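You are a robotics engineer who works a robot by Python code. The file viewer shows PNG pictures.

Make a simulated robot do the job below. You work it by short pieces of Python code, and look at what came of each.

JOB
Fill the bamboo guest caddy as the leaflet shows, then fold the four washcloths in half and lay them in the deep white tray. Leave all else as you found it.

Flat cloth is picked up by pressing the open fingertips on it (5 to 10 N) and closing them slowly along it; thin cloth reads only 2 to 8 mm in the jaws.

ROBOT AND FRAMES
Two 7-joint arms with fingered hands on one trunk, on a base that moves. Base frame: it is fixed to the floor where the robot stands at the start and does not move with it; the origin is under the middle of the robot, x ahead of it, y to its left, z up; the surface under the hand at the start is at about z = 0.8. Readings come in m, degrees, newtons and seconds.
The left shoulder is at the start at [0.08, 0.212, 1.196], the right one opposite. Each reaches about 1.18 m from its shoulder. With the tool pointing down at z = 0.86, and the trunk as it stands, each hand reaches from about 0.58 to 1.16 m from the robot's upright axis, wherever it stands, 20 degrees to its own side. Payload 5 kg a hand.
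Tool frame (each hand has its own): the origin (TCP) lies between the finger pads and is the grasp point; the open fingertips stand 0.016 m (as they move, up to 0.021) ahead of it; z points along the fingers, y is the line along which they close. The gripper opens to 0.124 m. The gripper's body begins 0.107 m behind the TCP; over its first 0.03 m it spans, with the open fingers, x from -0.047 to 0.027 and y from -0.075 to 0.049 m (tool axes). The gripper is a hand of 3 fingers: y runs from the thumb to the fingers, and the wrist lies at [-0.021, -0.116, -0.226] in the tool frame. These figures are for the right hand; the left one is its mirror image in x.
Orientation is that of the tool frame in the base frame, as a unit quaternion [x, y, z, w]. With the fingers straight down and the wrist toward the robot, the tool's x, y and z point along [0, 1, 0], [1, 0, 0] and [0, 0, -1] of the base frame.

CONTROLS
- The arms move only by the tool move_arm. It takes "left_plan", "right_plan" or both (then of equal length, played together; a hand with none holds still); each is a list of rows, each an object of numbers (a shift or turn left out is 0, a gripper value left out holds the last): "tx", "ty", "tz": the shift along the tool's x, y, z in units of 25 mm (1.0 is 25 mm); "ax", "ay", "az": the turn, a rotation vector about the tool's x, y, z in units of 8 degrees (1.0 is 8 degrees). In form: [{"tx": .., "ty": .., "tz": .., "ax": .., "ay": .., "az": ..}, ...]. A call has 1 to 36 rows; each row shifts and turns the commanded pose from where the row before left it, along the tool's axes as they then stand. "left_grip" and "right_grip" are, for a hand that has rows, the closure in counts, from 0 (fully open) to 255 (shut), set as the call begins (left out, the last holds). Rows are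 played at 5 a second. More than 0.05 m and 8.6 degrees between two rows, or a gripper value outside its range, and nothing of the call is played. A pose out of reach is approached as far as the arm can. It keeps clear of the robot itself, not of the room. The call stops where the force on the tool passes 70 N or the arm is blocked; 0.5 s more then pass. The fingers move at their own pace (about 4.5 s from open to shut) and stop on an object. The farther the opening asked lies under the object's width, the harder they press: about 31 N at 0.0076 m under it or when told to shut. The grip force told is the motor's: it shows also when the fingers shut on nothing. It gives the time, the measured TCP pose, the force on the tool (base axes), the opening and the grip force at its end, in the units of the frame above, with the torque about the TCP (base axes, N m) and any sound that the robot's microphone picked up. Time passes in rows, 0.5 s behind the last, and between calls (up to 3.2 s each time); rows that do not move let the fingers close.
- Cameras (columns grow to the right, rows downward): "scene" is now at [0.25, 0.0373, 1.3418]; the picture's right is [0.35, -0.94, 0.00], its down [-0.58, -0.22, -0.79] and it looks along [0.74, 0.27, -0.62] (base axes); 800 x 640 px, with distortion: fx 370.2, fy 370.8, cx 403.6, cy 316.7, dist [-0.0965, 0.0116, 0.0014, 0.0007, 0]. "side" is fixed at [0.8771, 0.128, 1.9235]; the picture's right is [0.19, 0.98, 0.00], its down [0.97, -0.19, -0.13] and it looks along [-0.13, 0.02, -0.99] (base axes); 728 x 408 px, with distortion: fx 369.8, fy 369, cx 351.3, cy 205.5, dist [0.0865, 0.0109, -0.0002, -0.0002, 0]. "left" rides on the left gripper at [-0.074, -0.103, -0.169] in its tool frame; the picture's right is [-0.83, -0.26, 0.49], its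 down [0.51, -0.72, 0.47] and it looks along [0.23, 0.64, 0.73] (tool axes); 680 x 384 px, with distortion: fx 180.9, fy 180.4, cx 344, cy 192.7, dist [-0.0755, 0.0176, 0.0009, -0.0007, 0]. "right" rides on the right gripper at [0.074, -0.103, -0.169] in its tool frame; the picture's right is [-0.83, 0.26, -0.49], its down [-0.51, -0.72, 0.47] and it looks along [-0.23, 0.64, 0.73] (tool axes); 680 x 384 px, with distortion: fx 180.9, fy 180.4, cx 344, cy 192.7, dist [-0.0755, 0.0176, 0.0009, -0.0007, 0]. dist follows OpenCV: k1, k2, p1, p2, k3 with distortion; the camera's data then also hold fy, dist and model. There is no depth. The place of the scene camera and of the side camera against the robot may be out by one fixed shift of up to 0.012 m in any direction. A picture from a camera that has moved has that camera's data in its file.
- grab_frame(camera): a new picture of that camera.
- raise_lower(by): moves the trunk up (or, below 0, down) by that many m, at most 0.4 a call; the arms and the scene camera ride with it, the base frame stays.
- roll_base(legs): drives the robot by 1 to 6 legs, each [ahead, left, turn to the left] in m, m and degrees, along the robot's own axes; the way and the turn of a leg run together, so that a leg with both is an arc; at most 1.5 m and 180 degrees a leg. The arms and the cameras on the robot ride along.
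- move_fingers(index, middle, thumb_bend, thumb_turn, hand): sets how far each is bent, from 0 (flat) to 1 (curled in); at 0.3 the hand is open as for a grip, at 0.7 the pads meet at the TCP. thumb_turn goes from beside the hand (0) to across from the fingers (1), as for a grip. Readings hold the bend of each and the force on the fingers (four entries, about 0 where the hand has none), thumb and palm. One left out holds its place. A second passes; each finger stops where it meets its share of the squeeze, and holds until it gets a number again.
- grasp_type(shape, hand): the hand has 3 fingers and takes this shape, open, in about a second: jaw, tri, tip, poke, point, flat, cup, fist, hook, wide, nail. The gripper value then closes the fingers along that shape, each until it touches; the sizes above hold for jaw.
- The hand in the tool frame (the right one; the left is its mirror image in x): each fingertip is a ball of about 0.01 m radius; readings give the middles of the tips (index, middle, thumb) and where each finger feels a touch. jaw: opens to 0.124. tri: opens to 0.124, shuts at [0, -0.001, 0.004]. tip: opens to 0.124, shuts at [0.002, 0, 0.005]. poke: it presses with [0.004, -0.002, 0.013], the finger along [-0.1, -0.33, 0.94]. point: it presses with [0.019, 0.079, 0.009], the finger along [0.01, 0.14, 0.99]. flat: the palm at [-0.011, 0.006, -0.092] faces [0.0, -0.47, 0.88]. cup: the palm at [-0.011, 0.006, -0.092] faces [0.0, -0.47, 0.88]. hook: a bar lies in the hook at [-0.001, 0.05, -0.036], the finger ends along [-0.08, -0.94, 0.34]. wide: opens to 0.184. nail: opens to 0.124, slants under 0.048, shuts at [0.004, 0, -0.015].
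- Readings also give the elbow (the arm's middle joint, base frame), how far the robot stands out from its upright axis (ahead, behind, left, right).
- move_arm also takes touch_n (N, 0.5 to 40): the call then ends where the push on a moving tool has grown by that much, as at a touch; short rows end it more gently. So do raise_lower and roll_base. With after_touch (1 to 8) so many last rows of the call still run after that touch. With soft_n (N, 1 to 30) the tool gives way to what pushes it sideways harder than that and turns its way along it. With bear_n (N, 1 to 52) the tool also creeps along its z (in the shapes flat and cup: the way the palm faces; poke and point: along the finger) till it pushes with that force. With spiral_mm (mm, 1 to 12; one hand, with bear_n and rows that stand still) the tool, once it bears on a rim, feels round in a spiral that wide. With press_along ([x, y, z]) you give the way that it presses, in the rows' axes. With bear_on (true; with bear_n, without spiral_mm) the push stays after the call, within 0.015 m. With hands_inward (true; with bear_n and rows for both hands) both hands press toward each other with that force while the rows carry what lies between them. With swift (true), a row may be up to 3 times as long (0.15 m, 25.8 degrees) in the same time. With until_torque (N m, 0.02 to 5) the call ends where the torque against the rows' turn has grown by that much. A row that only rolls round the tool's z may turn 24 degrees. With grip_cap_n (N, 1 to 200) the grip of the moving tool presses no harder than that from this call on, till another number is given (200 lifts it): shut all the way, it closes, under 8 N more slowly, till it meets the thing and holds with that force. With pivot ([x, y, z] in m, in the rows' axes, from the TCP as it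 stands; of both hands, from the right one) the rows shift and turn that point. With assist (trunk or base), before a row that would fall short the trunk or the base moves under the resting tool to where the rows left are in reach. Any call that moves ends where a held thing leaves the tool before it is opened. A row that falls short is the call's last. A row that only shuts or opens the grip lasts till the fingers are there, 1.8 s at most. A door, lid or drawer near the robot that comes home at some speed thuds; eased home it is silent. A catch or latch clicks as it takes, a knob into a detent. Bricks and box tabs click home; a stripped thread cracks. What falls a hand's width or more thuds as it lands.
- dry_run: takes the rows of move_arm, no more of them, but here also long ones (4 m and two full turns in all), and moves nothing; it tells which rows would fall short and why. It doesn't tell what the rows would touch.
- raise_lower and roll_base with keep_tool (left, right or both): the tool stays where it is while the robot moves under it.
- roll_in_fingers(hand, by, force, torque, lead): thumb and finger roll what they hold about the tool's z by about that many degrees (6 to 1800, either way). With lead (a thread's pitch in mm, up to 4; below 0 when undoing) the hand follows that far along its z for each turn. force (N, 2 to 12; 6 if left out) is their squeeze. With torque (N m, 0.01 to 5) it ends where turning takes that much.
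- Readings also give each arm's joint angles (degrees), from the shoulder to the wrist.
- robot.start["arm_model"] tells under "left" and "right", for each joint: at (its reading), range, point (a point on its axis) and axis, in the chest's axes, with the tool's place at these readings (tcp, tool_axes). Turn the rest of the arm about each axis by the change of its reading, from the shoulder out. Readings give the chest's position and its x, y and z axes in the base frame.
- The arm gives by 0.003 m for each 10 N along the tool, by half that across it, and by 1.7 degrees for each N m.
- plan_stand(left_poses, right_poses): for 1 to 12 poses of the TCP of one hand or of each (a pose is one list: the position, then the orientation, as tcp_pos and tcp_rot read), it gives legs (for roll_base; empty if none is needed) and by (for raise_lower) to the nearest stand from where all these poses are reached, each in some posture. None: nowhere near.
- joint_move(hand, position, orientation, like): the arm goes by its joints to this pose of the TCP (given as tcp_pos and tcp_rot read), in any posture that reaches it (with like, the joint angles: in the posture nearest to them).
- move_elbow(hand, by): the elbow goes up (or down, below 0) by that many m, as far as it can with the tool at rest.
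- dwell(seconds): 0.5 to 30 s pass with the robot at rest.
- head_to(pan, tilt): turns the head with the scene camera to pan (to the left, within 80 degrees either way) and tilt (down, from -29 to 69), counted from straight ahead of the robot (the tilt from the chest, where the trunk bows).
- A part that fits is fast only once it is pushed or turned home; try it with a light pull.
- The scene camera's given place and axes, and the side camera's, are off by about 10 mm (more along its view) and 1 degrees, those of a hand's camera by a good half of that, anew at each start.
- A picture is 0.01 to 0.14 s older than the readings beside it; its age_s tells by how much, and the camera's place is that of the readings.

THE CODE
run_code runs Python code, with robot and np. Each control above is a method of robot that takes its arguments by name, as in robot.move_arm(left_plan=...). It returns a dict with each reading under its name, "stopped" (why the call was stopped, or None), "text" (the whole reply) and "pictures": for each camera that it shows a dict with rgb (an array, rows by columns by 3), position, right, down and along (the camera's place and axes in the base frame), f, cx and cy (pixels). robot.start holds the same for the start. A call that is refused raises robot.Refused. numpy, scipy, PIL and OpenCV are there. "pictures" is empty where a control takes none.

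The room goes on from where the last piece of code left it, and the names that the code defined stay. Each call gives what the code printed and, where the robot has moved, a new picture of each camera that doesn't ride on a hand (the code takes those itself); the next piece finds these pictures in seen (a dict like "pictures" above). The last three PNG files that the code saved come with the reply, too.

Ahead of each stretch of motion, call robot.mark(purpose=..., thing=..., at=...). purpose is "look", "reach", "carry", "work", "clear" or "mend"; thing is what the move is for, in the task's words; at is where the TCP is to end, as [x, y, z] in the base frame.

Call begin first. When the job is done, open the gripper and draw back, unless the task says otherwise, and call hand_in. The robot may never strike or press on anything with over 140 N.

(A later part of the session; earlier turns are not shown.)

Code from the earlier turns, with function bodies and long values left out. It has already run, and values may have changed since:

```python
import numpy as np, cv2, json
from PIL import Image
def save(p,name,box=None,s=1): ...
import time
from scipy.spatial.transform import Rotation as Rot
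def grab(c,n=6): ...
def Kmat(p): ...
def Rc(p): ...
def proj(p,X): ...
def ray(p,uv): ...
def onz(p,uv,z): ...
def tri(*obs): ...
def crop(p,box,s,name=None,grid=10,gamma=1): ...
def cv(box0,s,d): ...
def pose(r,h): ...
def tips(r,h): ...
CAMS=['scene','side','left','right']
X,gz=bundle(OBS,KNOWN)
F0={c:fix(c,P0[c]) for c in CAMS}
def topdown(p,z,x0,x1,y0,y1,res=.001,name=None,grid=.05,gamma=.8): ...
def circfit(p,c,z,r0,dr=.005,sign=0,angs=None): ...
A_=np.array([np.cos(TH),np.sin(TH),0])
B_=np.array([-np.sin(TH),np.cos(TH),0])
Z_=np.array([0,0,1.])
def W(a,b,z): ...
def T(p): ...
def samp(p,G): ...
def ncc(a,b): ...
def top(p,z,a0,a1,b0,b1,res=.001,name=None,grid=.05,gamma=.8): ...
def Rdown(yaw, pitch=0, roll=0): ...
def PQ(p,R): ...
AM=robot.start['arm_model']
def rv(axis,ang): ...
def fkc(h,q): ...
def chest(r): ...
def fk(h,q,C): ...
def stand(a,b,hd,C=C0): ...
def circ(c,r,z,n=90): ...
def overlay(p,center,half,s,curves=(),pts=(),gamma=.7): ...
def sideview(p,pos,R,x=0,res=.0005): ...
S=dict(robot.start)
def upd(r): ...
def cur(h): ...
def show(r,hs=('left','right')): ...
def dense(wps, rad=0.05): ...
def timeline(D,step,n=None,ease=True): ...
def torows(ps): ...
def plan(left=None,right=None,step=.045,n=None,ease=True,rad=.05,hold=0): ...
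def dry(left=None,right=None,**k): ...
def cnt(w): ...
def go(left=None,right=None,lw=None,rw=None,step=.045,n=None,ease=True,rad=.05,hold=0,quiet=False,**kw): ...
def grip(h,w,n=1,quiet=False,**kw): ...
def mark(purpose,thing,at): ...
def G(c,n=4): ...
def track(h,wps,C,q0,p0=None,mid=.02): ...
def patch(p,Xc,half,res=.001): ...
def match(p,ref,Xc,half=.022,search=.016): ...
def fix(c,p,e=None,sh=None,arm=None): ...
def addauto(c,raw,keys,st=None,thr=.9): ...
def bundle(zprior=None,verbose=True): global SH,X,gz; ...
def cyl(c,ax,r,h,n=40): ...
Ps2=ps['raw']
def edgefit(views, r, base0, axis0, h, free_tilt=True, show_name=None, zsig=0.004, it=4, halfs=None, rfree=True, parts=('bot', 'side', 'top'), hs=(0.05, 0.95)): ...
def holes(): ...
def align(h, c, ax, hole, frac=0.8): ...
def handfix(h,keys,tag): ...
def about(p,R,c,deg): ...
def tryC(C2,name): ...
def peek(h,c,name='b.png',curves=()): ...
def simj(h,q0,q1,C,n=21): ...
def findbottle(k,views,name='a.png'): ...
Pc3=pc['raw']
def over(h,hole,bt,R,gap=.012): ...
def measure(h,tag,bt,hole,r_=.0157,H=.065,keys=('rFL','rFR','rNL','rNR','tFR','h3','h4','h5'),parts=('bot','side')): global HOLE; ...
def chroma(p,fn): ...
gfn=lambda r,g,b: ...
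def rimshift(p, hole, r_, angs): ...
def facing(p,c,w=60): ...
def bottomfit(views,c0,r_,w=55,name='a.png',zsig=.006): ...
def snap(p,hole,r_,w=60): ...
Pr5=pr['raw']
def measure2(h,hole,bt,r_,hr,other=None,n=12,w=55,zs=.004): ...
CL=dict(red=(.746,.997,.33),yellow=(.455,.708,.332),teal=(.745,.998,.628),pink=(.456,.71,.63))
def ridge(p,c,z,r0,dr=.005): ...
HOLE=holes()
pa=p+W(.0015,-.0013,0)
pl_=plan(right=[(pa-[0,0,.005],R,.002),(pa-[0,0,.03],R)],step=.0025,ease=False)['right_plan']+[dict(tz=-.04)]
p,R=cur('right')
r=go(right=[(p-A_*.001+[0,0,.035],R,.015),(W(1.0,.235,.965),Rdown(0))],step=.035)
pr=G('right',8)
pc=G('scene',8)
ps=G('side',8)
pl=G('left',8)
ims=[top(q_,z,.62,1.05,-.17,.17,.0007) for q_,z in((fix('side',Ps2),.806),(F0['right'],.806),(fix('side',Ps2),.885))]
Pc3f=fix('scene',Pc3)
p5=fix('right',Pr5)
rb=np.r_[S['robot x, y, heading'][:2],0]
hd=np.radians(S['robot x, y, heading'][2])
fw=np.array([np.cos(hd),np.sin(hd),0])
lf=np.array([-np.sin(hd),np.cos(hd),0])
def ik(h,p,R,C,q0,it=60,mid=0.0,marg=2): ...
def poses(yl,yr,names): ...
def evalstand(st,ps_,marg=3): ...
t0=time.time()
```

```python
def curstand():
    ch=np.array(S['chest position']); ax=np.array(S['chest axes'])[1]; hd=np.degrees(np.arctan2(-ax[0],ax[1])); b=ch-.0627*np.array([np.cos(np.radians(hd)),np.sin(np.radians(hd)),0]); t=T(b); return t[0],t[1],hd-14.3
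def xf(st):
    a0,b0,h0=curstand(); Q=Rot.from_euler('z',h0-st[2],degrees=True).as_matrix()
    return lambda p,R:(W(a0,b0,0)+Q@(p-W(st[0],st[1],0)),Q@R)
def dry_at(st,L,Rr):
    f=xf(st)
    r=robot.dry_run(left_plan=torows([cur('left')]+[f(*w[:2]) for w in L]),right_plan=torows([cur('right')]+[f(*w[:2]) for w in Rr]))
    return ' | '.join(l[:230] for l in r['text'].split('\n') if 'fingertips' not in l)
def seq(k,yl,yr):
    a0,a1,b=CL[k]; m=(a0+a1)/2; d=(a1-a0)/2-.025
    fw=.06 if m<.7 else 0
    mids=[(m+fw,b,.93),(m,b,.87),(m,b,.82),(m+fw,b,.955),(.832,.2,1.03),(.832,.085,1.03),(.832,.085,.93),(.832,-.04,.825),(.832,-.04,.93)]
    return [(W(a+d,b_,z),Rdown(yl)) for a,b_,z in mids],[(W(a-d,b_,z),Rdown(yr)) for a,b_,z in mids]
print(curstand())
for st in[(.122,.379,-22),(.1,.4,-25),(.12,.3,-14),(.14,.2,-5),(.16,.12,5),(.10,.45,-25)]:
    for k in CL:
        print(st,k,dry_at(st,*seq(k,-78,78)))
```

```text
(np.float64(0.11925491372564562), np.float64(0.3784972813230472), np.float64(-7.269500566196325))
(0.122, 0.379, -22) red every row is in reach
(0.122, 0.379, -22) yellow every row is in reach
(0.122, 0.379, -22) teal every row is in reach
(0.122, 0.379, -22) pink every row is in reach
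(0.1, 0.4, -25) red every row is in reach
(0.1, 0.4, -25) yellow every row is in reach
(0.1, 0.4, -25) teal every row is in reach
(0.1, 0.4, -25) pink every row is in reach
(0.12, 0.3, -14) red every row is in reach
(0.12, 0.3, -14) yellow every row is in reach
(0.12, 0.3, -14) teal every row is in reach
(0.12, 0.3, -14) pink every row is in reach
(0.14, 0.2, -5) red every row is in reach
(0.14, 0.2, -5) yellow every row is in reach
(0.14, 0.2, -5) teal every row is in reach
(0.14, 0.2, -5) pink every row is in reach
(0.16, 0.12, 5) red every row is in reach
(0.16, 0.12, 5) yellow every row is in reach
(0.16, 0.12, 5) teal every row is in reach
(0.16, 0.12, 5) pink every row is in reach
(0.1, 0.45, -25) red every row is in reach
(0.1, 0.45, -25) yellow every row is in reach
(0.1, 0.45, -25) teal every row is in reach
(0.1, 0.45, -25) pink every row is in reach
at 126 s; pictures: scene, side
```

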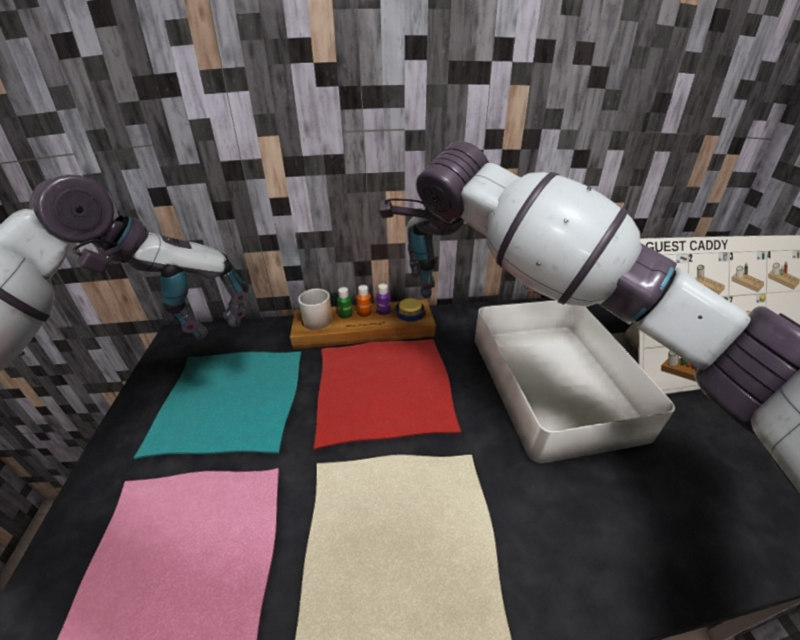

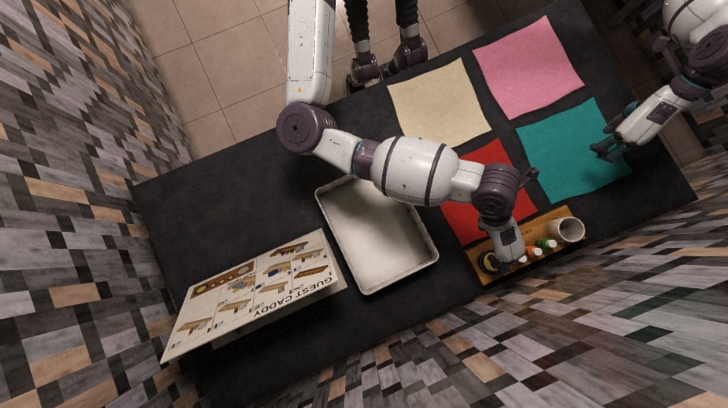

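```python
for st,yl,yr in[(curstand(),-78,78),((.122,.379,-22),-88,88),((.12,.3,-14),-88,88),((.13,.34,-19),-85,85),((.0,.6,0),-78,78)]:
    for k in CL: print(np.round(st,2),yl,k,dry_at(st,*seq(k,yl,yr)))
for st in[(.122,.379,-22),(.12,.3,-14),(.14,.33,-20)]:
    C=stand(*st)
    for k in('yellow','pink','teal'):
        L,Rr=seq(k,-82,82)
        for h,w,q0 in(('left',L,[85,35,-45,90,80,-75,0]),('right',Rr,[85,35,-45,90,90,-75,-40])):
            o=[]
            for i in(2,5,7) if k=='yellow' else (2,3):
                q,e=ik(h,*w[i],C,q0,mid=.1); o.append('%s %.0f e%s'%(q.round().astype(int),e*1000,T(fk(h,q,C)[2][3]).round(2)))
            print(st,k,h,*o)
```

```text
[ 0.12  0.38 -7.27] -78 red every row is in reach
[ 0.12  0.38 -7.27] -78 yellow right hand would fall short: row 2, 3, 4 (row 2: joint 4 at its end (1 is at the shoulder); short by 0.054 m and 0.0 degrees; another posture of the arm reaches the last pose; with assist the robot looks for a place from which the
[ 0.12  0.38 -7.27] -78 teal every row is in reach
[ 0.12  0.38 -7.27] -78 pink every row is in reach
[  0.12   0.38 -22.  ] -88 red every row is in reach
[  0.12   0.38 -22.  ] -88 yellow every row is in reach
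[  0.12   0.38 -22.  ] -88 teal every row is in reach
[  0.12   0.38 -22.  ] -88 pink every row is in reach
[  0.12   0.3  -14.  ] -88 red every row is in reach
[  0.12   0.3  -14.  ] -88 yellow every row is in reach
[  0.12   0.3  -14.  ] -88 teal every row is in reach
[  0.12   0.3  -14.  ] -88 pink every row is in reach
[  0.13   0.34 -19.  ] -85 red every row is in reach
[  0.13   0.34 -19.  ] -85 yellow every row is in reach
[  0.13   0.34 -19.  ] -85 teal every row is in reach
[  0.13   0.34 -19.  ] -85 pink every row is in reach
[0.  0.6 0. ] -78 red left hand would fall short: row 1, 2, 3, 4, 5, 6, 7, 8, 9 (row 1: the arm is stretched; short by 0.049 m and 2.0 degrees; no clear posture reaches the last pose from here; it does with the base 0.212 m ahead and -0.212 to the left
[0.  0.6 0. ] -78 yellow left hand would fall short: row 5, 6, 7, 8, 9 (row 5: joint 2 at its end (1 is at the shoulder); short by 0.066 m and 0.0 degrees; no clear posture reaches the last pose from here; it does with the base 0.212 m ahead and -0.212 to
[0.  0.6 0. ] -78 teal left hand would fall short: row 5, 6, 7, 8, 9 (row 5: the arm is stretched; short by 0.18 m and 0.0 degrees; no clear posture reaches the last pose from here; it does with the base 0.212 m ahead and -0.212 to the left and the trun
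[0.  0.6 0. ] -78 pink left hand would fall short: row 5, 6, 7, 8, 9 (row 5: joint 2 at its end (1 is at the shoulder); short by 0.079 m and 0.0 degrees; no clear posture reaches the last pose from here; it does with the base 0.212 m ahead and -0.212 to
(0.122, 0.379, -22) yellow left [ 62  63 -45 131  68 -60  -4] 0 e[0.57 0.87 1.01] [104  27 -55  81  79 -78 -15] 0 e[0.74 0.57 1.09] [ 94  13 -58  62  69 -64 -22] 0 e[0.71 0.45 1.  ]
(0.122, 0.379, -22) yellow right [ 76  32 -71 137  65 -74 -11] 0 e[ 0.32 -0.17  0.91] [102  37 -57 100 105 -87 -43] 0 e[ 0.38 -0.23  1.09] [ 86  42 -56  89  98 -83 -66] 0 e[ 0.3  -0.24  1.  ]
(0.122, 0.379, -22) pink left [ 60 106 -63 126 124 -31 -65] 0 e[0.42 0.99 1.29] [ 69 107 -51 121 127 -50 -57] 0 e[0.4 1.  1.3]
(0.122, 0.379, -22) pink right [ 81  -6 -88 118  48 -76  11] 0 e[0.49 0.1  0.9 ] [101  -9 -81 114  67 -73  16] 0 e[0.57 0.09 1.05]
(0.122, 0.379, -22) teal left [ 63  68 -30  81 103 -72 -62] 0 e[0.56 0.9  1.05] [ 74  71 -31  84 105 -81 -55] 0 e[0.57 0.91 1.09]
(0.122, 0.379, -22) teal right [ 92 -13 -79  77  72 -65 -21] 0 e[0.55 0.13 0.99] [105 -14 -76  80  81 -68 -15] 0 e[0.58 0.12 1.08]
(0.12, 0.3, -14) yellow left [ 63  62 -45 128  75 -62 -15] 0 e[0.5  0.85 1.  ] [104  25 -56  81  82 -78 -19] 0 e[0.71 0.55 1.09] [ 94  11 -60  65  71 -65 -26] 0 e[0.68 0.44 1.  ]
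(0.12, 0.3, -14) yellow right [ 76  29 -74 138  56 -75   1] 0 e[ 0.41 -0.2   0.9 ] [ 99  41 -54 108 101 -84 -33] 0 e[ 0.43 -0.3   1.08] [ 80  48 -51  99  96 -78 -57] 0 e[ 0.33 -0.32  0.99]
(0.12, 0.3, -14) pink left [ 52 101 -50 118 127 -40 -73] 0 e[0.36 0.95 1.27] [ 58  99 -36 113 127 -58 -62] 0 e[0.36 0.95 1.26]
(0.12, 0.3, -14) pink right [ 81  -9 -87 112  45 -76  17] 0 e[0.53 0.09 0.9 ] [102 -11 -81 109  64 -73  21] 0 e[0.6  0.09 1.06]
(0.12, 0.3, -14) teal left [ 74  59 -36  72 100 -80 -69] 0 e[0.54 0.83 1.03] [ 86  63 -39  75 103 -87 -62] 0 e[0.56 0.84 1.08]
(0.12, 0.3, -14) teal right [ 93 -13 -78  74  69 -63 -16] 0 e[0.58 0.12 0.99] [105 -14 -75  77  77 -67 -10] 0 e[0.61 0.11 1.09]
(0.14, 0.33, -20) yellow left [ 58  68 -43 133  71 -57  -8] 0 e[0.55 0.87 1.03] [103  31 -55  87  81 -78 -14] 0 e[0.75 0.57 1.09] [ 92  16 -58  71  68 -65 -20] 0 e[0.72 0.46 0.99]
(0.14, 0.33, -20) yellow right [ 76  28 -75 139  59 -76  -3] 0 e[ 0.38 -0.19  0.89] [101  37 -57 106 103 -85 -36] 0 e[ 0.41 -0.28  1.08] [ 83  44 -54  97  97 -80 -60] 0 e[ 0.32 -0.29  0.99]
(0.14, 0.33, -20) pink left [ 67 108 -70 124 128 -35 -73] 0 e[0.39 0.96 1.3 ] [ 74 108 -56 120 130 -52 -63] 0 e[0.38 0.96 1.3 ]
(0.14, 0.33, -20) pink right [ 79 -10 -89 115  45 -77  15] 0 e[0.51 0.1  0.89] [102 -13 -82 112  65 -73  20] 0 e[0.6  0.09 1.05]
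(0.14, 0.33, -20) teal left [ 61  69 -29  81 105 -73 -66] 0 e[0.55 0.87 1.05] [ 72  73 -30  84 107 -82 -58] 0 e[0.56 0.88 1.1 ]
(0.14, 0.33, -20) teal right [ 92 -16 -80  77  69 -64 -16] 0 e[0.58 0.12 0.99] [105 -16 -77  80  79 -67 -10] 0 e[0.61 0.11 1.09]
at 126 s; pictures: scene, side
```

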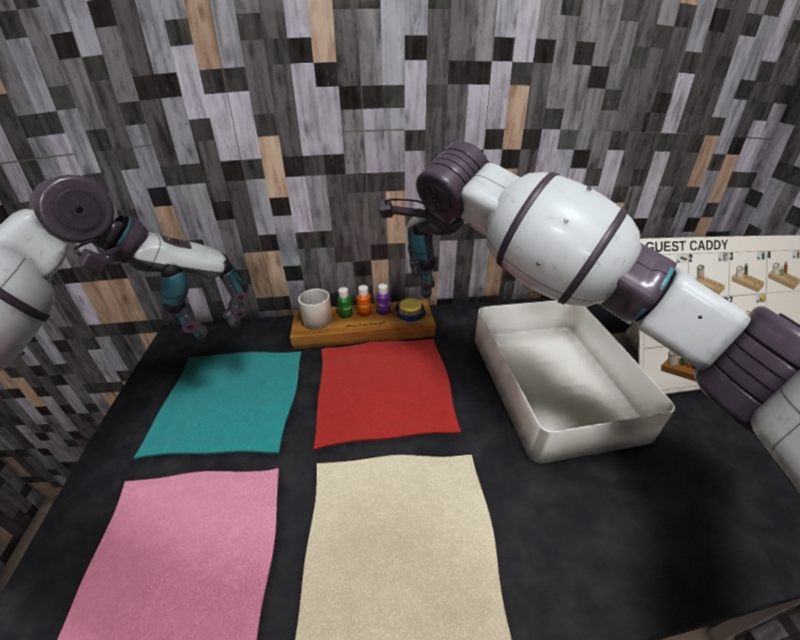

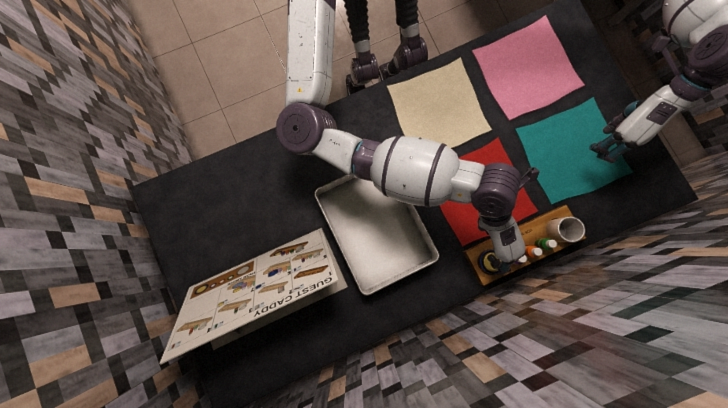

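```python
def mask_of(im,name):
    hsv=cv2.cvtColor(im,cv2.COLOR_RGB2HSV).astype(int); h,s,v=hsv[...,0],hsv[...,1],hsv[...,2]
    m=dict(red=((h<6)|(h>172))&(s>130)&(v>70),teal=(h>75)&(h<100)&(s>70)&(v>55),pink=((h>160)|(h<3))&(s>50)&(s<135)&(v>120),yellow=(h>12)&(h<32)&(s>35)&(s<110)&(v>120))[name]
    return cv2.morphologyEx(m.astype(np.uint8),cv2.MORPH_OPEN,np.ones((3,3)))
def clothgeo(p,name,box,z=None):
    res=.001; a0,a1,b0,b1=box; z=gz['cloth'] if z is None else z
    im=top(p,z,a0,a1,b0,b1,res,grid=0,gamma=1); m=mask_of(im,name)
    n,lab,st,_=cv2.connectedComponentsWithStats(m); m=lab==1+st[1:,4].argmax()
    ii,jj=np.nonzero(m); return np.c_[a1-ii*res,b1-jj*res],m
side=fix('side',Ps2); GEO={}
for k,(a0,a1,b) in CL.items():
    pts,m=clothgeo(side,k,(a0-.03,a1+.02,b-.15,b+.15))
    def bmid(a): s=pts[np.abs(pts[:,0]-a)<.022,1]; return s.mean()
    bc=pts[:,1].mean(); s=pts[np.abs(pts[:,1]-bc)<.015,0]; an,af=np.percentile(s,[.3,99.7])
    GEO[k]=dict(near=(an,bmid(an+.035)),far=(af,bmid(af-.035))); print(k,np.round(GEO[k]['near'],4),np.round(GEO[k]['far'],4),len(pts)/1e6)
mark('reach','red washcloth',W(GEO['red']['far'][0]-.03,GEO['red']['far'][1],.818))
r=upd(robot.roll_base(legs=[[0,0,-15]])); show(r); print(curstand())
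r=upd(robot.head_to(pan=15,tilt=40))
```

```text
red [0.748  0.3304] [1.003  0.3284] 0.063798
yellow [0.4609 0.3386] [0.713  0.3243] 0.062537
teal [0.751  0.6352] [1.006  0.6233] 0.063329
pink [0.463  0.6328] [0.715  0.6309] 0.062308
t 127.6 stopped: None
left T [0.9132 0.3934 0.9707] yaw -70.2 z [-0.     0.002 -1.   ] F [0.  0.1 0.1] w 0.0339 g 0.1 ff [0.0, 0.1, 0.0, 0.0, 0.1, 0.1] q [ 77  58 -32 104  82 -77 -15] elb [0.63 0.82 1.03]
right T [0.9316 0.0096 0.9649] yaw -15.4 z [-0.     0.004 -1.   ] F [ 0.4 -0.1 -0.1] w 0.058 g 0.0 ff [0.0, 0.0, 0.0, 0.0, 0.0, 0.0] q [102  26 -63  88  45 -81  46] elb [ 0.44 -0.18  1.07]
(np.float64(0.11985960628140556), np.float64(0.38015845310702545), np.float64(-22.538678342170407))
at 129 s; pictures: scene, side
```

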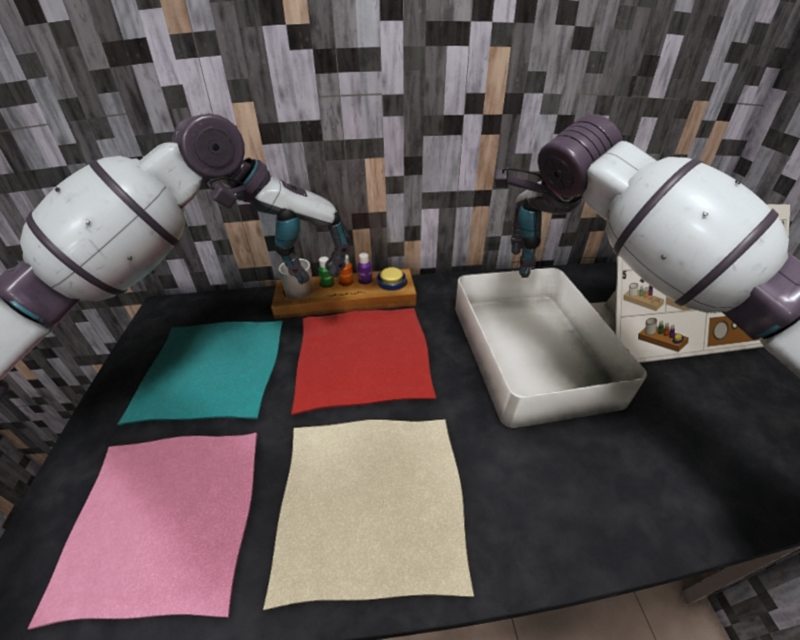

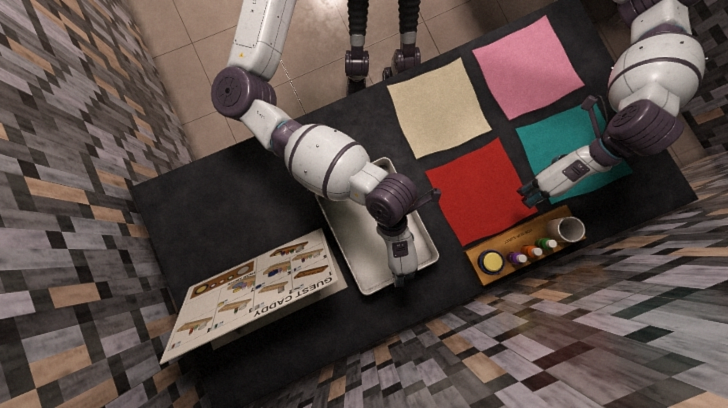

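```python
OFF=dict(left=W(0,.000,.002),right=W(-.001,-.0015,-.004))   # true minus told
def pinchposes(k,z,inn=(.026,.026)):
    (an,bn),(af,bf)=GEO[k]['near'],GEO[k]['far']; ang=np.degrees(np.arctan2(bf-bn,af-an-.07))
    L=(W(af-inn[1],bf,z)-OFF['left'],Rdown(-88+ang,1.5)); Rr=(W(an+inn[0],bn,z)-OFF['right'],Rdown(88+ang,1.5))
    return L,Rr
up=lambda P_,dz,*r:(P_[0]+[0,0,dz],P_[1],*r)
L,Rr=pinchposes('red',.8185,(.026,.032))
wl=[up(L,.07,.04),up(L,.012)]; wr=[(W(.80,.22,.965),Rdown(60),.08),up(Rr,.06,.035),up(Rr,.012)]
dry(left=wl+[L],right=wr+[Rr])
mark('reach','red washcloth',L[0])
r=go(left=wl,right=wr,lw=.05,rw=.05)
def four(name='a.png',center=None,size=.2):
    V={c:G(c,4) for c in CAMS}
    c=(cur('left')[0]+cur('right')[0])/2 if center is None else center
    ims=[overlay(V['scene'],c,hh,350/hh,gamma=.75) for hh in[size*370/np.linalg.norm(V['scene']['position']-c)//1]]+[overlay(V['side'],c,hh,350/hh,gamma=.75) for hh in[size*370/np.linalg.norm(V['side']['position']-c)//1]]
    ims=[cv2.resize(i,(700,700)) for i in ims]
    h=[crop(V['left'],(260,130,540,370),2.5,None,0,.75),crop(V['right'],(140,130,420,370),2.5,None,0,.75)]
    Image.fromarray(np.vstack([np.hstack(ims),np.hstack(h)])).save(name); return V
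V=four()
print(tips(S,'left')@np.c_[A_,B_,Z_],tips(S,'right')@np.c_[A_,B_,Z_])
```

```text
dry 17 rows: every row is in reach
left fingertips at the last pose, as now bent (base frame): [[0.859, 0.532, 0.812], [0.882, 0.538, 0.812], [0.852, 0.586, 0.813]]
right fingertips at the last pose, as now bent (base frame): [[0.653, 0.549, 0.819], [0.676, 0.555, 0.819], [0.677, 0.475, 0.818]]
t 132.7 stopped: None
left T [0.971  0.3287 0.8282] yaw -88.6 z [ 0.001 -0.026 -1.   ] F [-0.2 -0.   0.3] w 0.0484 g 0.0 ff [0.0, 0.1, 0.1, 0.1, 0.0, 0.0] q [ 77  44 -37  83  84 -75 -45] elb [0.65 0.73 0.97]
right T [0.7748 0.3316 0.8346] yaw 87.5 z [ 0.002  0.028 -1.   ] F [ 0.1 -0.2 -0.2] w 0.0498 g 0.1 ff [0.0, 0.0, 0.0, 0.0, 0.0, 0.0] q [ 91  14 -69  91  87 -73 -42] elb [ 0.47 -0.08  0.98]
  > left joints allow a turn about the tool's z of: [130.0, -110.0]
  > right joints allow a turn about the tool's z of: [190.0, -140.0]
[[0.9646 0.2932 0.8242]
 [0.988  0.2944 0.8251]
 [0.9694 0.3647 0.824 ]] [[0.769  0.3664 0.8307]
 [0.7925 0.3658 0.8312]
 [0.7738 0.2958 0.8302]]
at 133 s; pictures: scene, side, a.png
```

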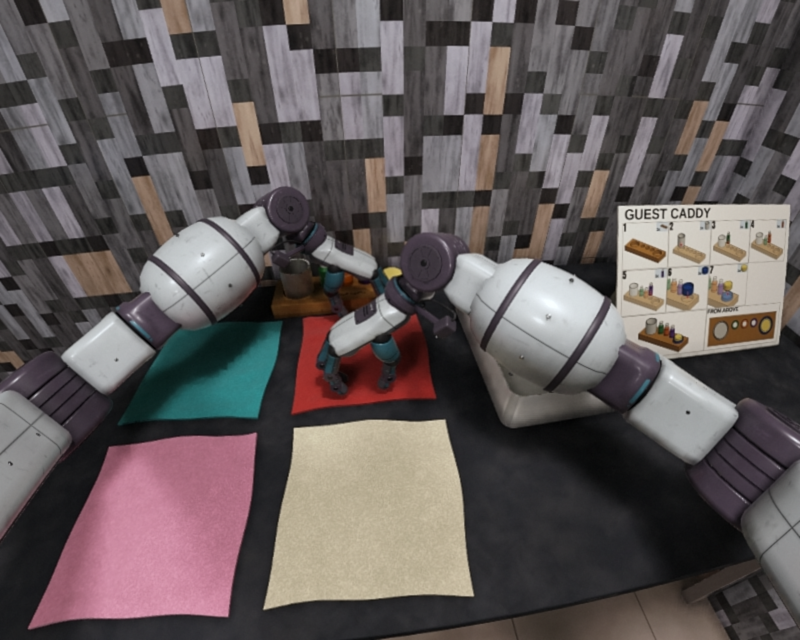

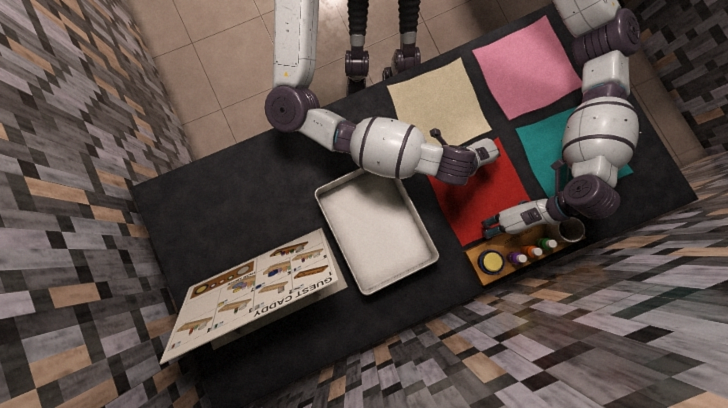

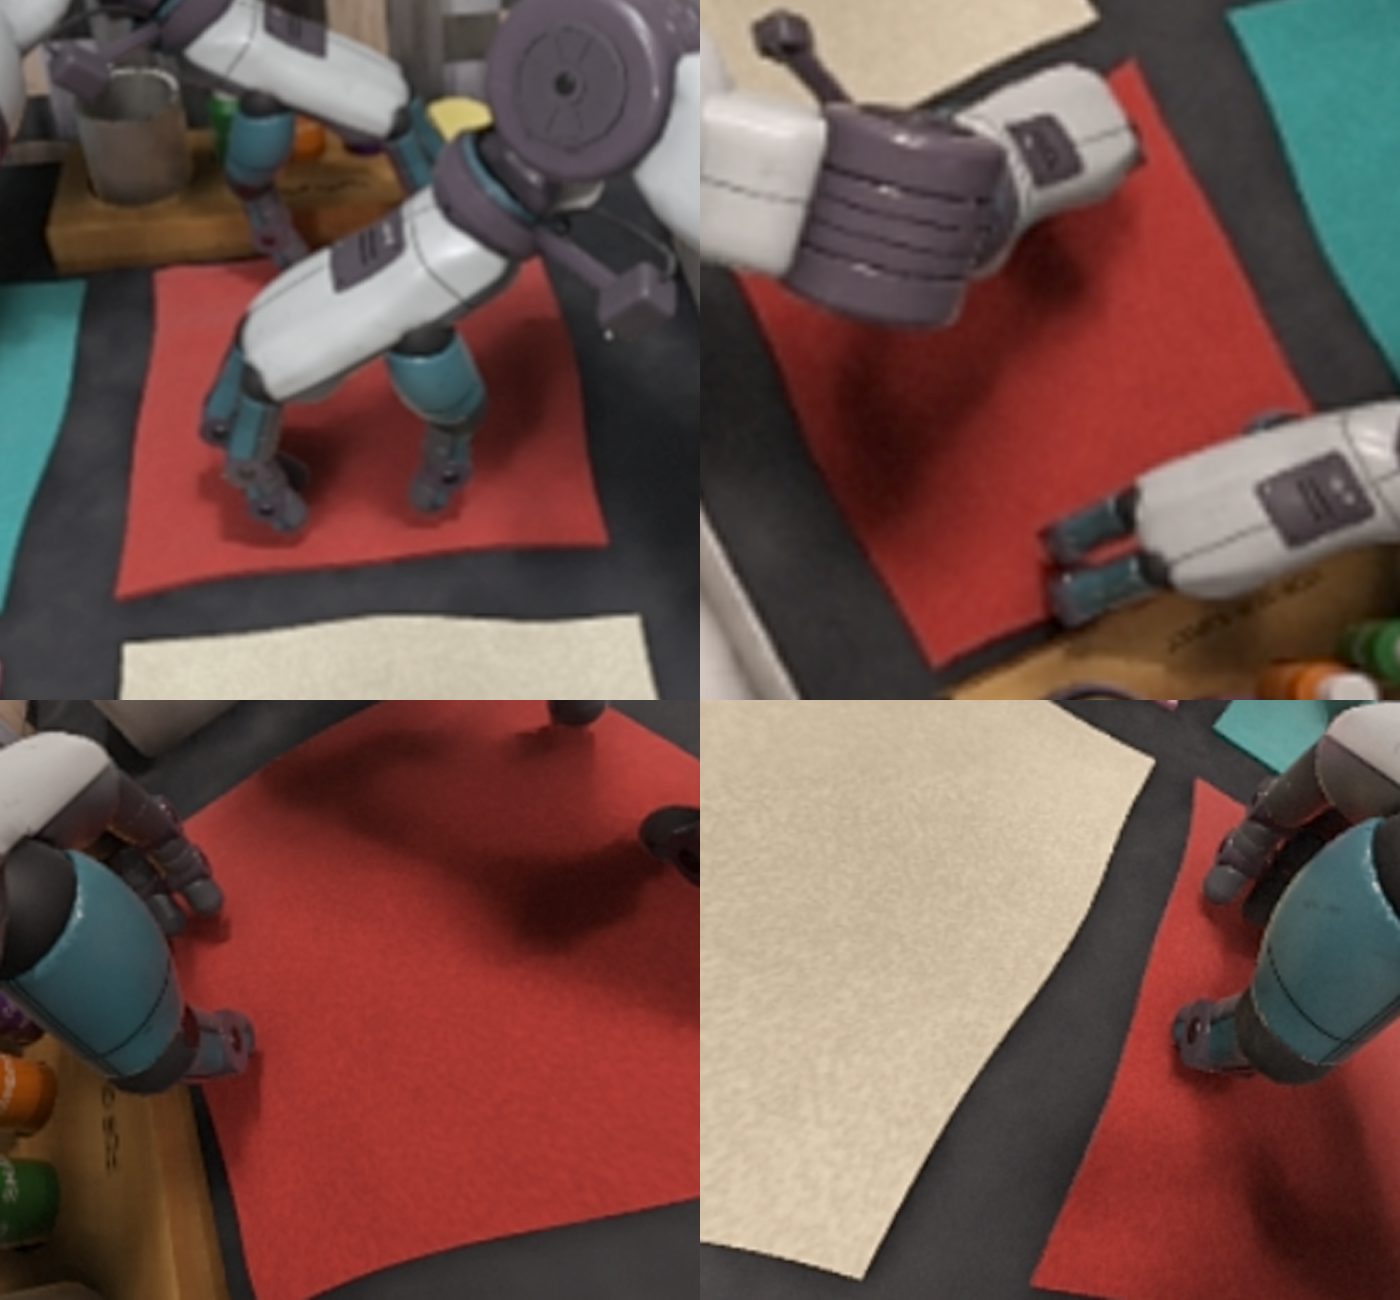

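```python
still=lambda n:[dict(tx=0.)]*n
mark('work','red washcloth',L[0])
r=upd(robot.move_arm(left_plan=still(6),right_plan=still(6),bear_n=7)); show(r)
print(S['left_fingertips'],S['right_fingertips'])
```

```text
t 134.3 stopped: None
left T [0.9707 0.3283 0.8137] yaw -88.6 z [ 0.001 -0.024 -1.   ] F [0.9 0.1 3.5] w 0.0487 g 0.1 ff [0.0, 0.1, 0.1, 0.0, 0.1, 0.1] q [ 76  44 -38  83  84 -74 -46] elb [0.65 0.73 0.97]
right T [0.7748 0.3321 0.8224] yaw 87.5 z [ 0.004  0.024 -1.   ] F [ 1.3 -0.6  5.8] w 0.0501 g 0.1 ff [0.0, 0.1, 0.1, 0.1, 0.1, 0.0] q [ 90  14 -70  91  86 -72 -43] elb [ 0.47 -0.08  0.97]
  > left joints allow a turn about the tool's z of: [130.0, -110.0]
  > right joints allow a turn about the tool's z of: [190.0, -140.0]
[[-0.0073, 0.0352, 0.0049], [0.0162, 0.0346, 0.004], [-0.0007, -0.0362, 0.0032]] [[0.0073, 0.0344, 0.0049], [-0.0162, 0.0348, 0.0044], [-0.0009, -0.0361, 0.0029]]
at 134 s; pictures: scene, side
```

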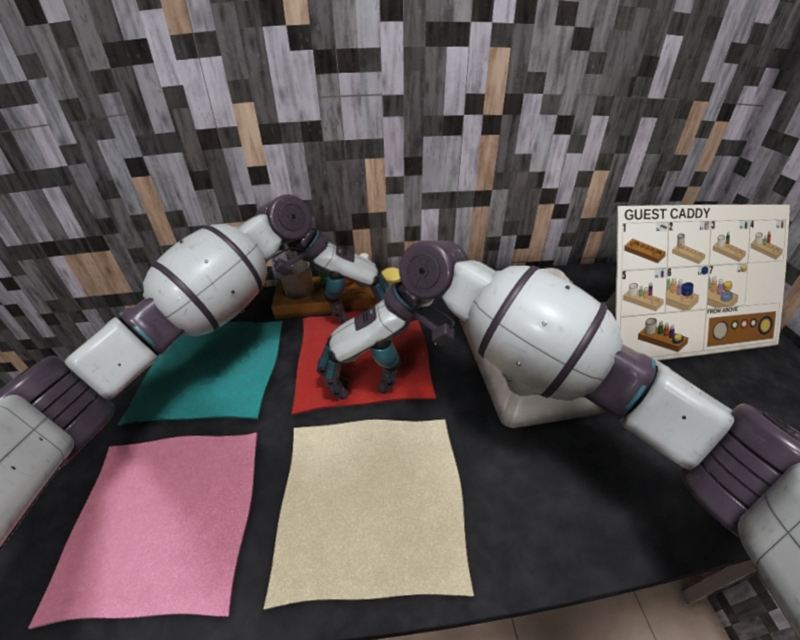

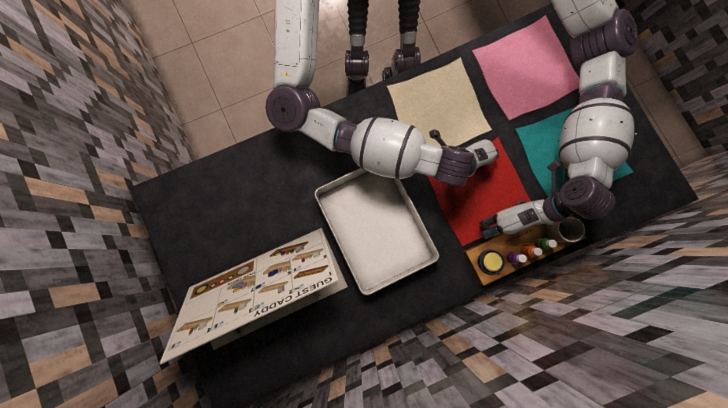

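```python
r=upd(robot.move_arm(left_plan=still(3),right_plan=still(3),bear_n=7)) if False else None
r=upd(robot.move_arm(left_plan=still(11),right_plan=still(11),bear_n=7,left_grip=255,right_grip=255,grip_cap_n=25)); show(r)
print(S['left_fingertips'],S['right_fingertips'])
V=four()
```

```text
t 138.9 stopped: None
left T [0.9702 0.3283 0.8135] yaw -88.6 z [ 0.001 -0.024 -1.   ] F [-2.4  1.4  8.2] w 0.0 g 24.5 ff [0.1, 0.0, 0.1, 0.0, 0.0, 0.1] q [ 76  44 -38  83  84 -74 -46] elb [0.65 0.73 0.97]
right T [0.774  0.3319 0.8217] yaw 87.5 z [ 0.004  0.024 -1.   ] F [ 1.4 -1.2  6.8] w 0.0003 g 24.9 ff [0.0, 0.0, 0.1, 0.0, 0.1, 0.0] q [ 90  14 -70  91  86 -72 -43] elb [ 0.47 -0.08  0.97]
  > left joints allow a turn about the tool's z of: [130.0, -110.0]
  > right joints allow a turn about the tool's z of: [130.0, -140.0]
[[-0.0074, 0.0003, 0.0046], [0.0162, -0.0022, 0.0034], [0.0003, -0.021, 0.0037]] [[0.0087, -0.0005, 0.0023], [-0.0149, 0.0, 0.004], [-0.0009, -0.02, 0.0026]]
at 139 s; pictures: scene, side, a.png
```

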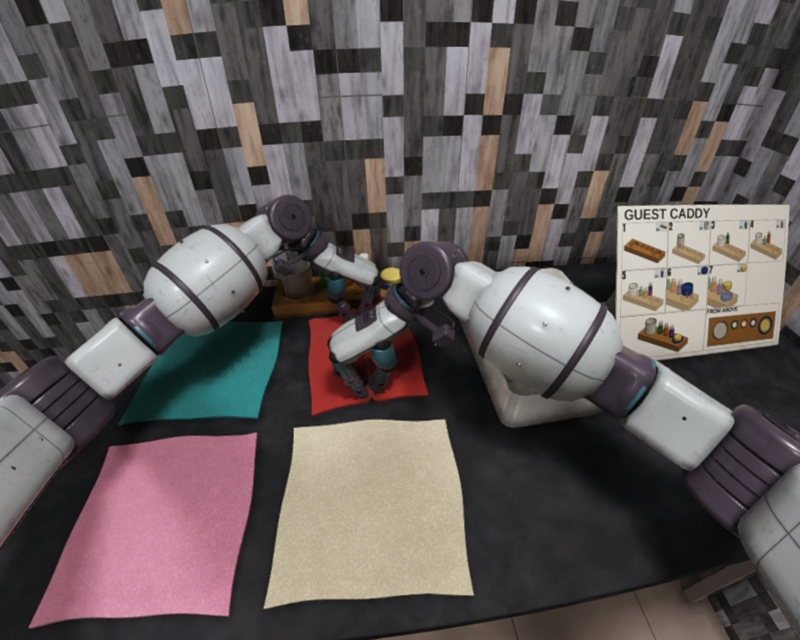

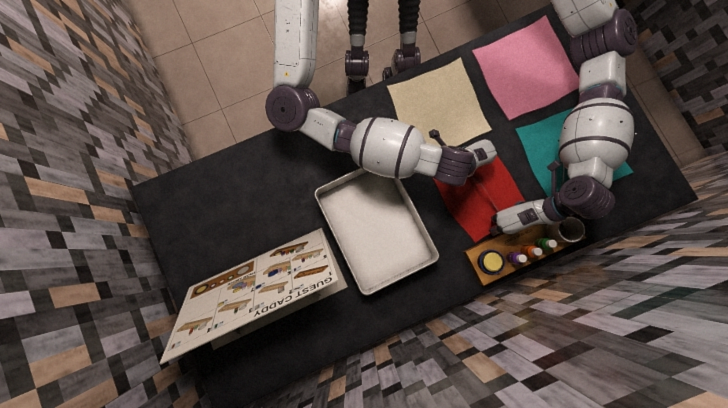

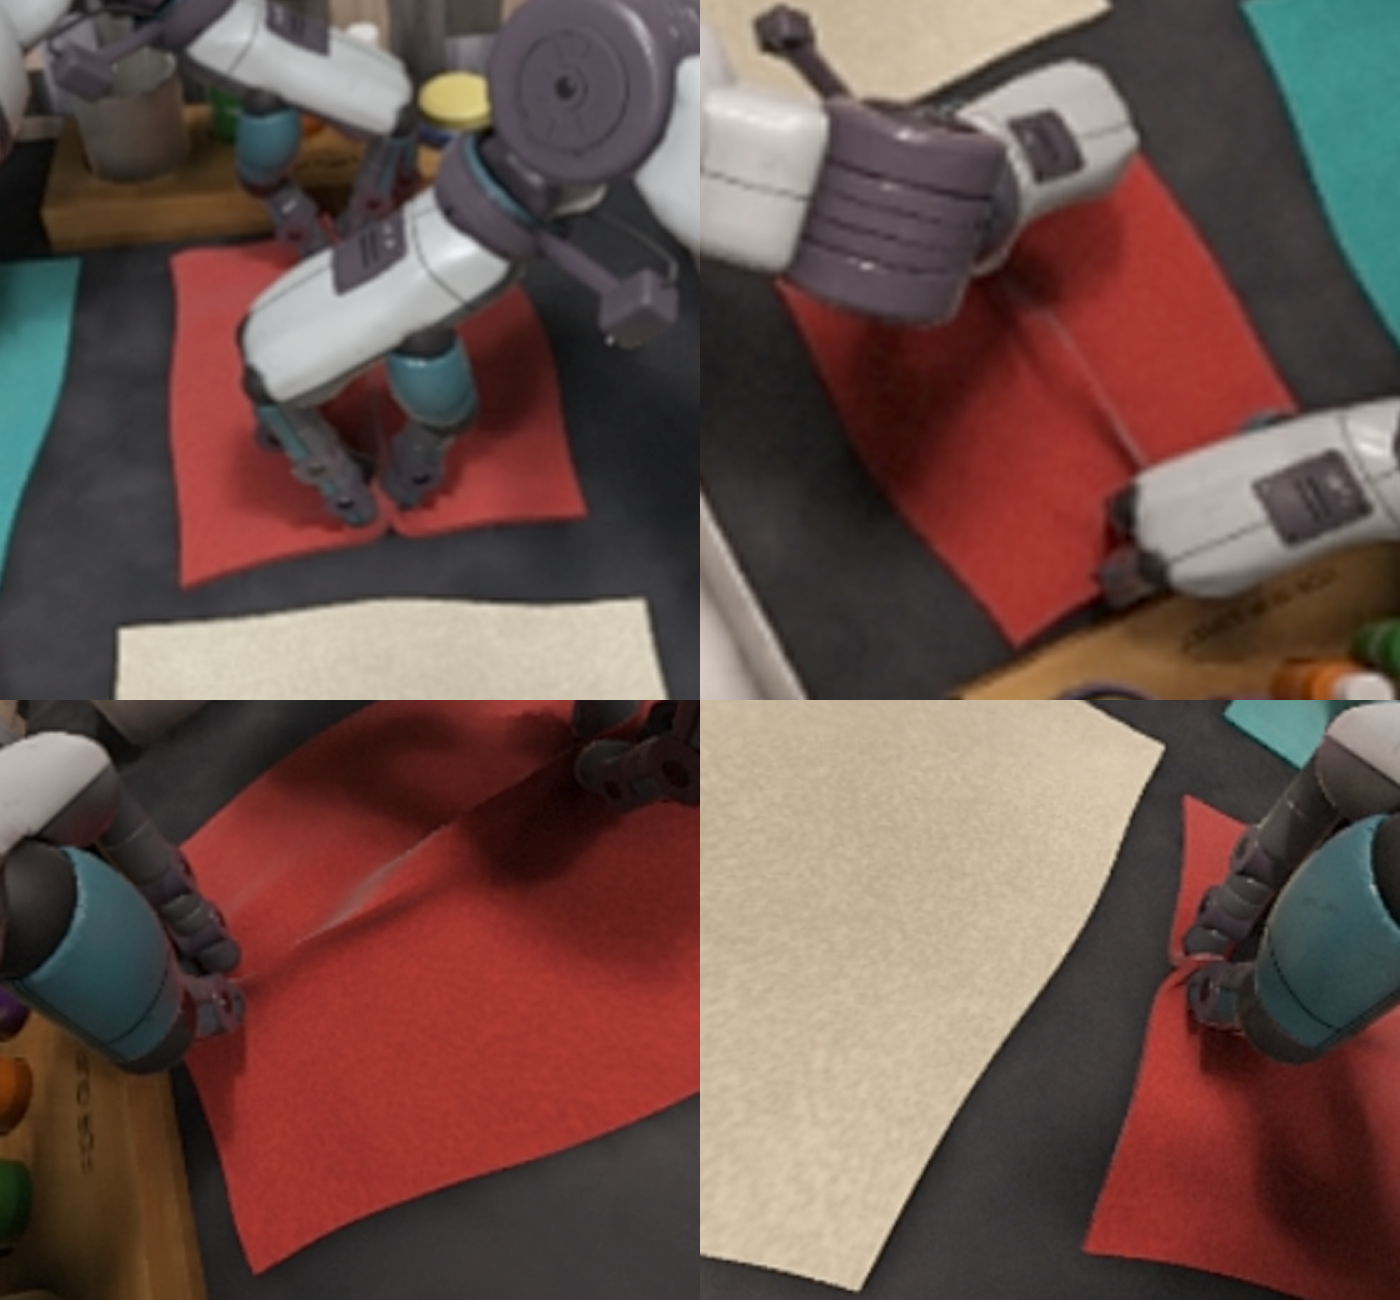

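```python
def pinchpt(h):
    ft=np.array(S[h+'_fingertips']); return np.array([0,(ft[:2,1].mean()+ft[2,1])/2,.004])
PP={h:pinchpt(h) for h in('left','right')}
def ppw(h): p,R=cur(h); return p+R@PP[h]+OFF[h]
def pair(a,b,z,d,tilt=0,rad=None,yaw=88,skew=0):
    # both pinch points on a line along a; tilt>0: fingertips trail toward +b
    Q=Rot.from_rotvec(A_*np.radians(tilt)).as_matrix(); o={}
    for h,s in(('left',1),('right',-1)):
        R=Q@Rdown(-s*yaw+skew,1.5); o[h]=(W(a+s*d,b+s*d*np.radians(skew),z)-R@PP[h]-OFF[h],R)+((rad,) if rad is not None else ())
    return o
def go2(ws,dr=False,**k):
    L=[w['left'] for w in ws]; Rr=[w['right'] for w in ws]
    if dr: return dry(left=L,right=Rr)
    return go(left=L,right=Rr,**k)
print(T(ppw('left')),T(ppw('right')),T(Rot.from_rotvec(A_*.3).apply([0,0,-1])))
m=T(ppw('left')+ppw('right'))/2; d=np.linalg.norm((ppw('left')-ppw('right'))[:2])/2; print(m,d)
ws=[pair(m[0]-.004,m[1],.86,d,rad=.02),pair(m[0]-.02,m[1]-.005,.975,d)]
go2(ws,dr=True)
r=go2(ws,step=.02)
V=four(center=W(m[0],m[1],.92))
```

```text
[0.9699 0.3392 0.8112] [0.7725 0.3204 0.8135] [ 0.      0.2955 -0.9553]
[0.8712 0.3298 0.8123] 0.0991224599938731
dry 6 rows: every row is in reach
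left fingertips at the last pose, as now bent (base frame): [[0.838, 0.537, 0.969], [0.859, 0.546, 0.97], [0.838, 0.56, 0.969]]
right fingertips at the last pose, as now bent (base frame): [[0.64, 0.51, 0.977], [0.663, 0.516, 0.975], [0.653, 0.493, 0.976]]
t 141.6 stopped: None
left T [0.9512 0.3145 0.973 ] yaw -88.0 z [-0.001 -0.024 -1.   ] F [-0.6 -0.4  0.1] w 0.0 g 24.7 ff [0.0, 0.0, 0.1, 0.0, 0.1, 0.0] q [ 86  45 -36  90  86 -84 -34] elb [0.68 0.73 1.02]
right T [0.7545 0.3361 0.98  ] yaw 87.8 z [ 0.002  0.028 -1.   ] F [0.8 0.1 0.1] w 0.0 g 24.6 ff [0.1, 0.1, 0.1, 0.1, 0.0, 0.0] q [ 99  13 -63  97  92 -80 -33] elb [ 0.49 -0.09  1.04]
  > left joints allow a turn about the tool's z of: [140.0, -100.0]
  > right joints allow a turn about the tool's z of: [190.0, -140.0]
at 144 s; pictures: scene, side, a.png
```

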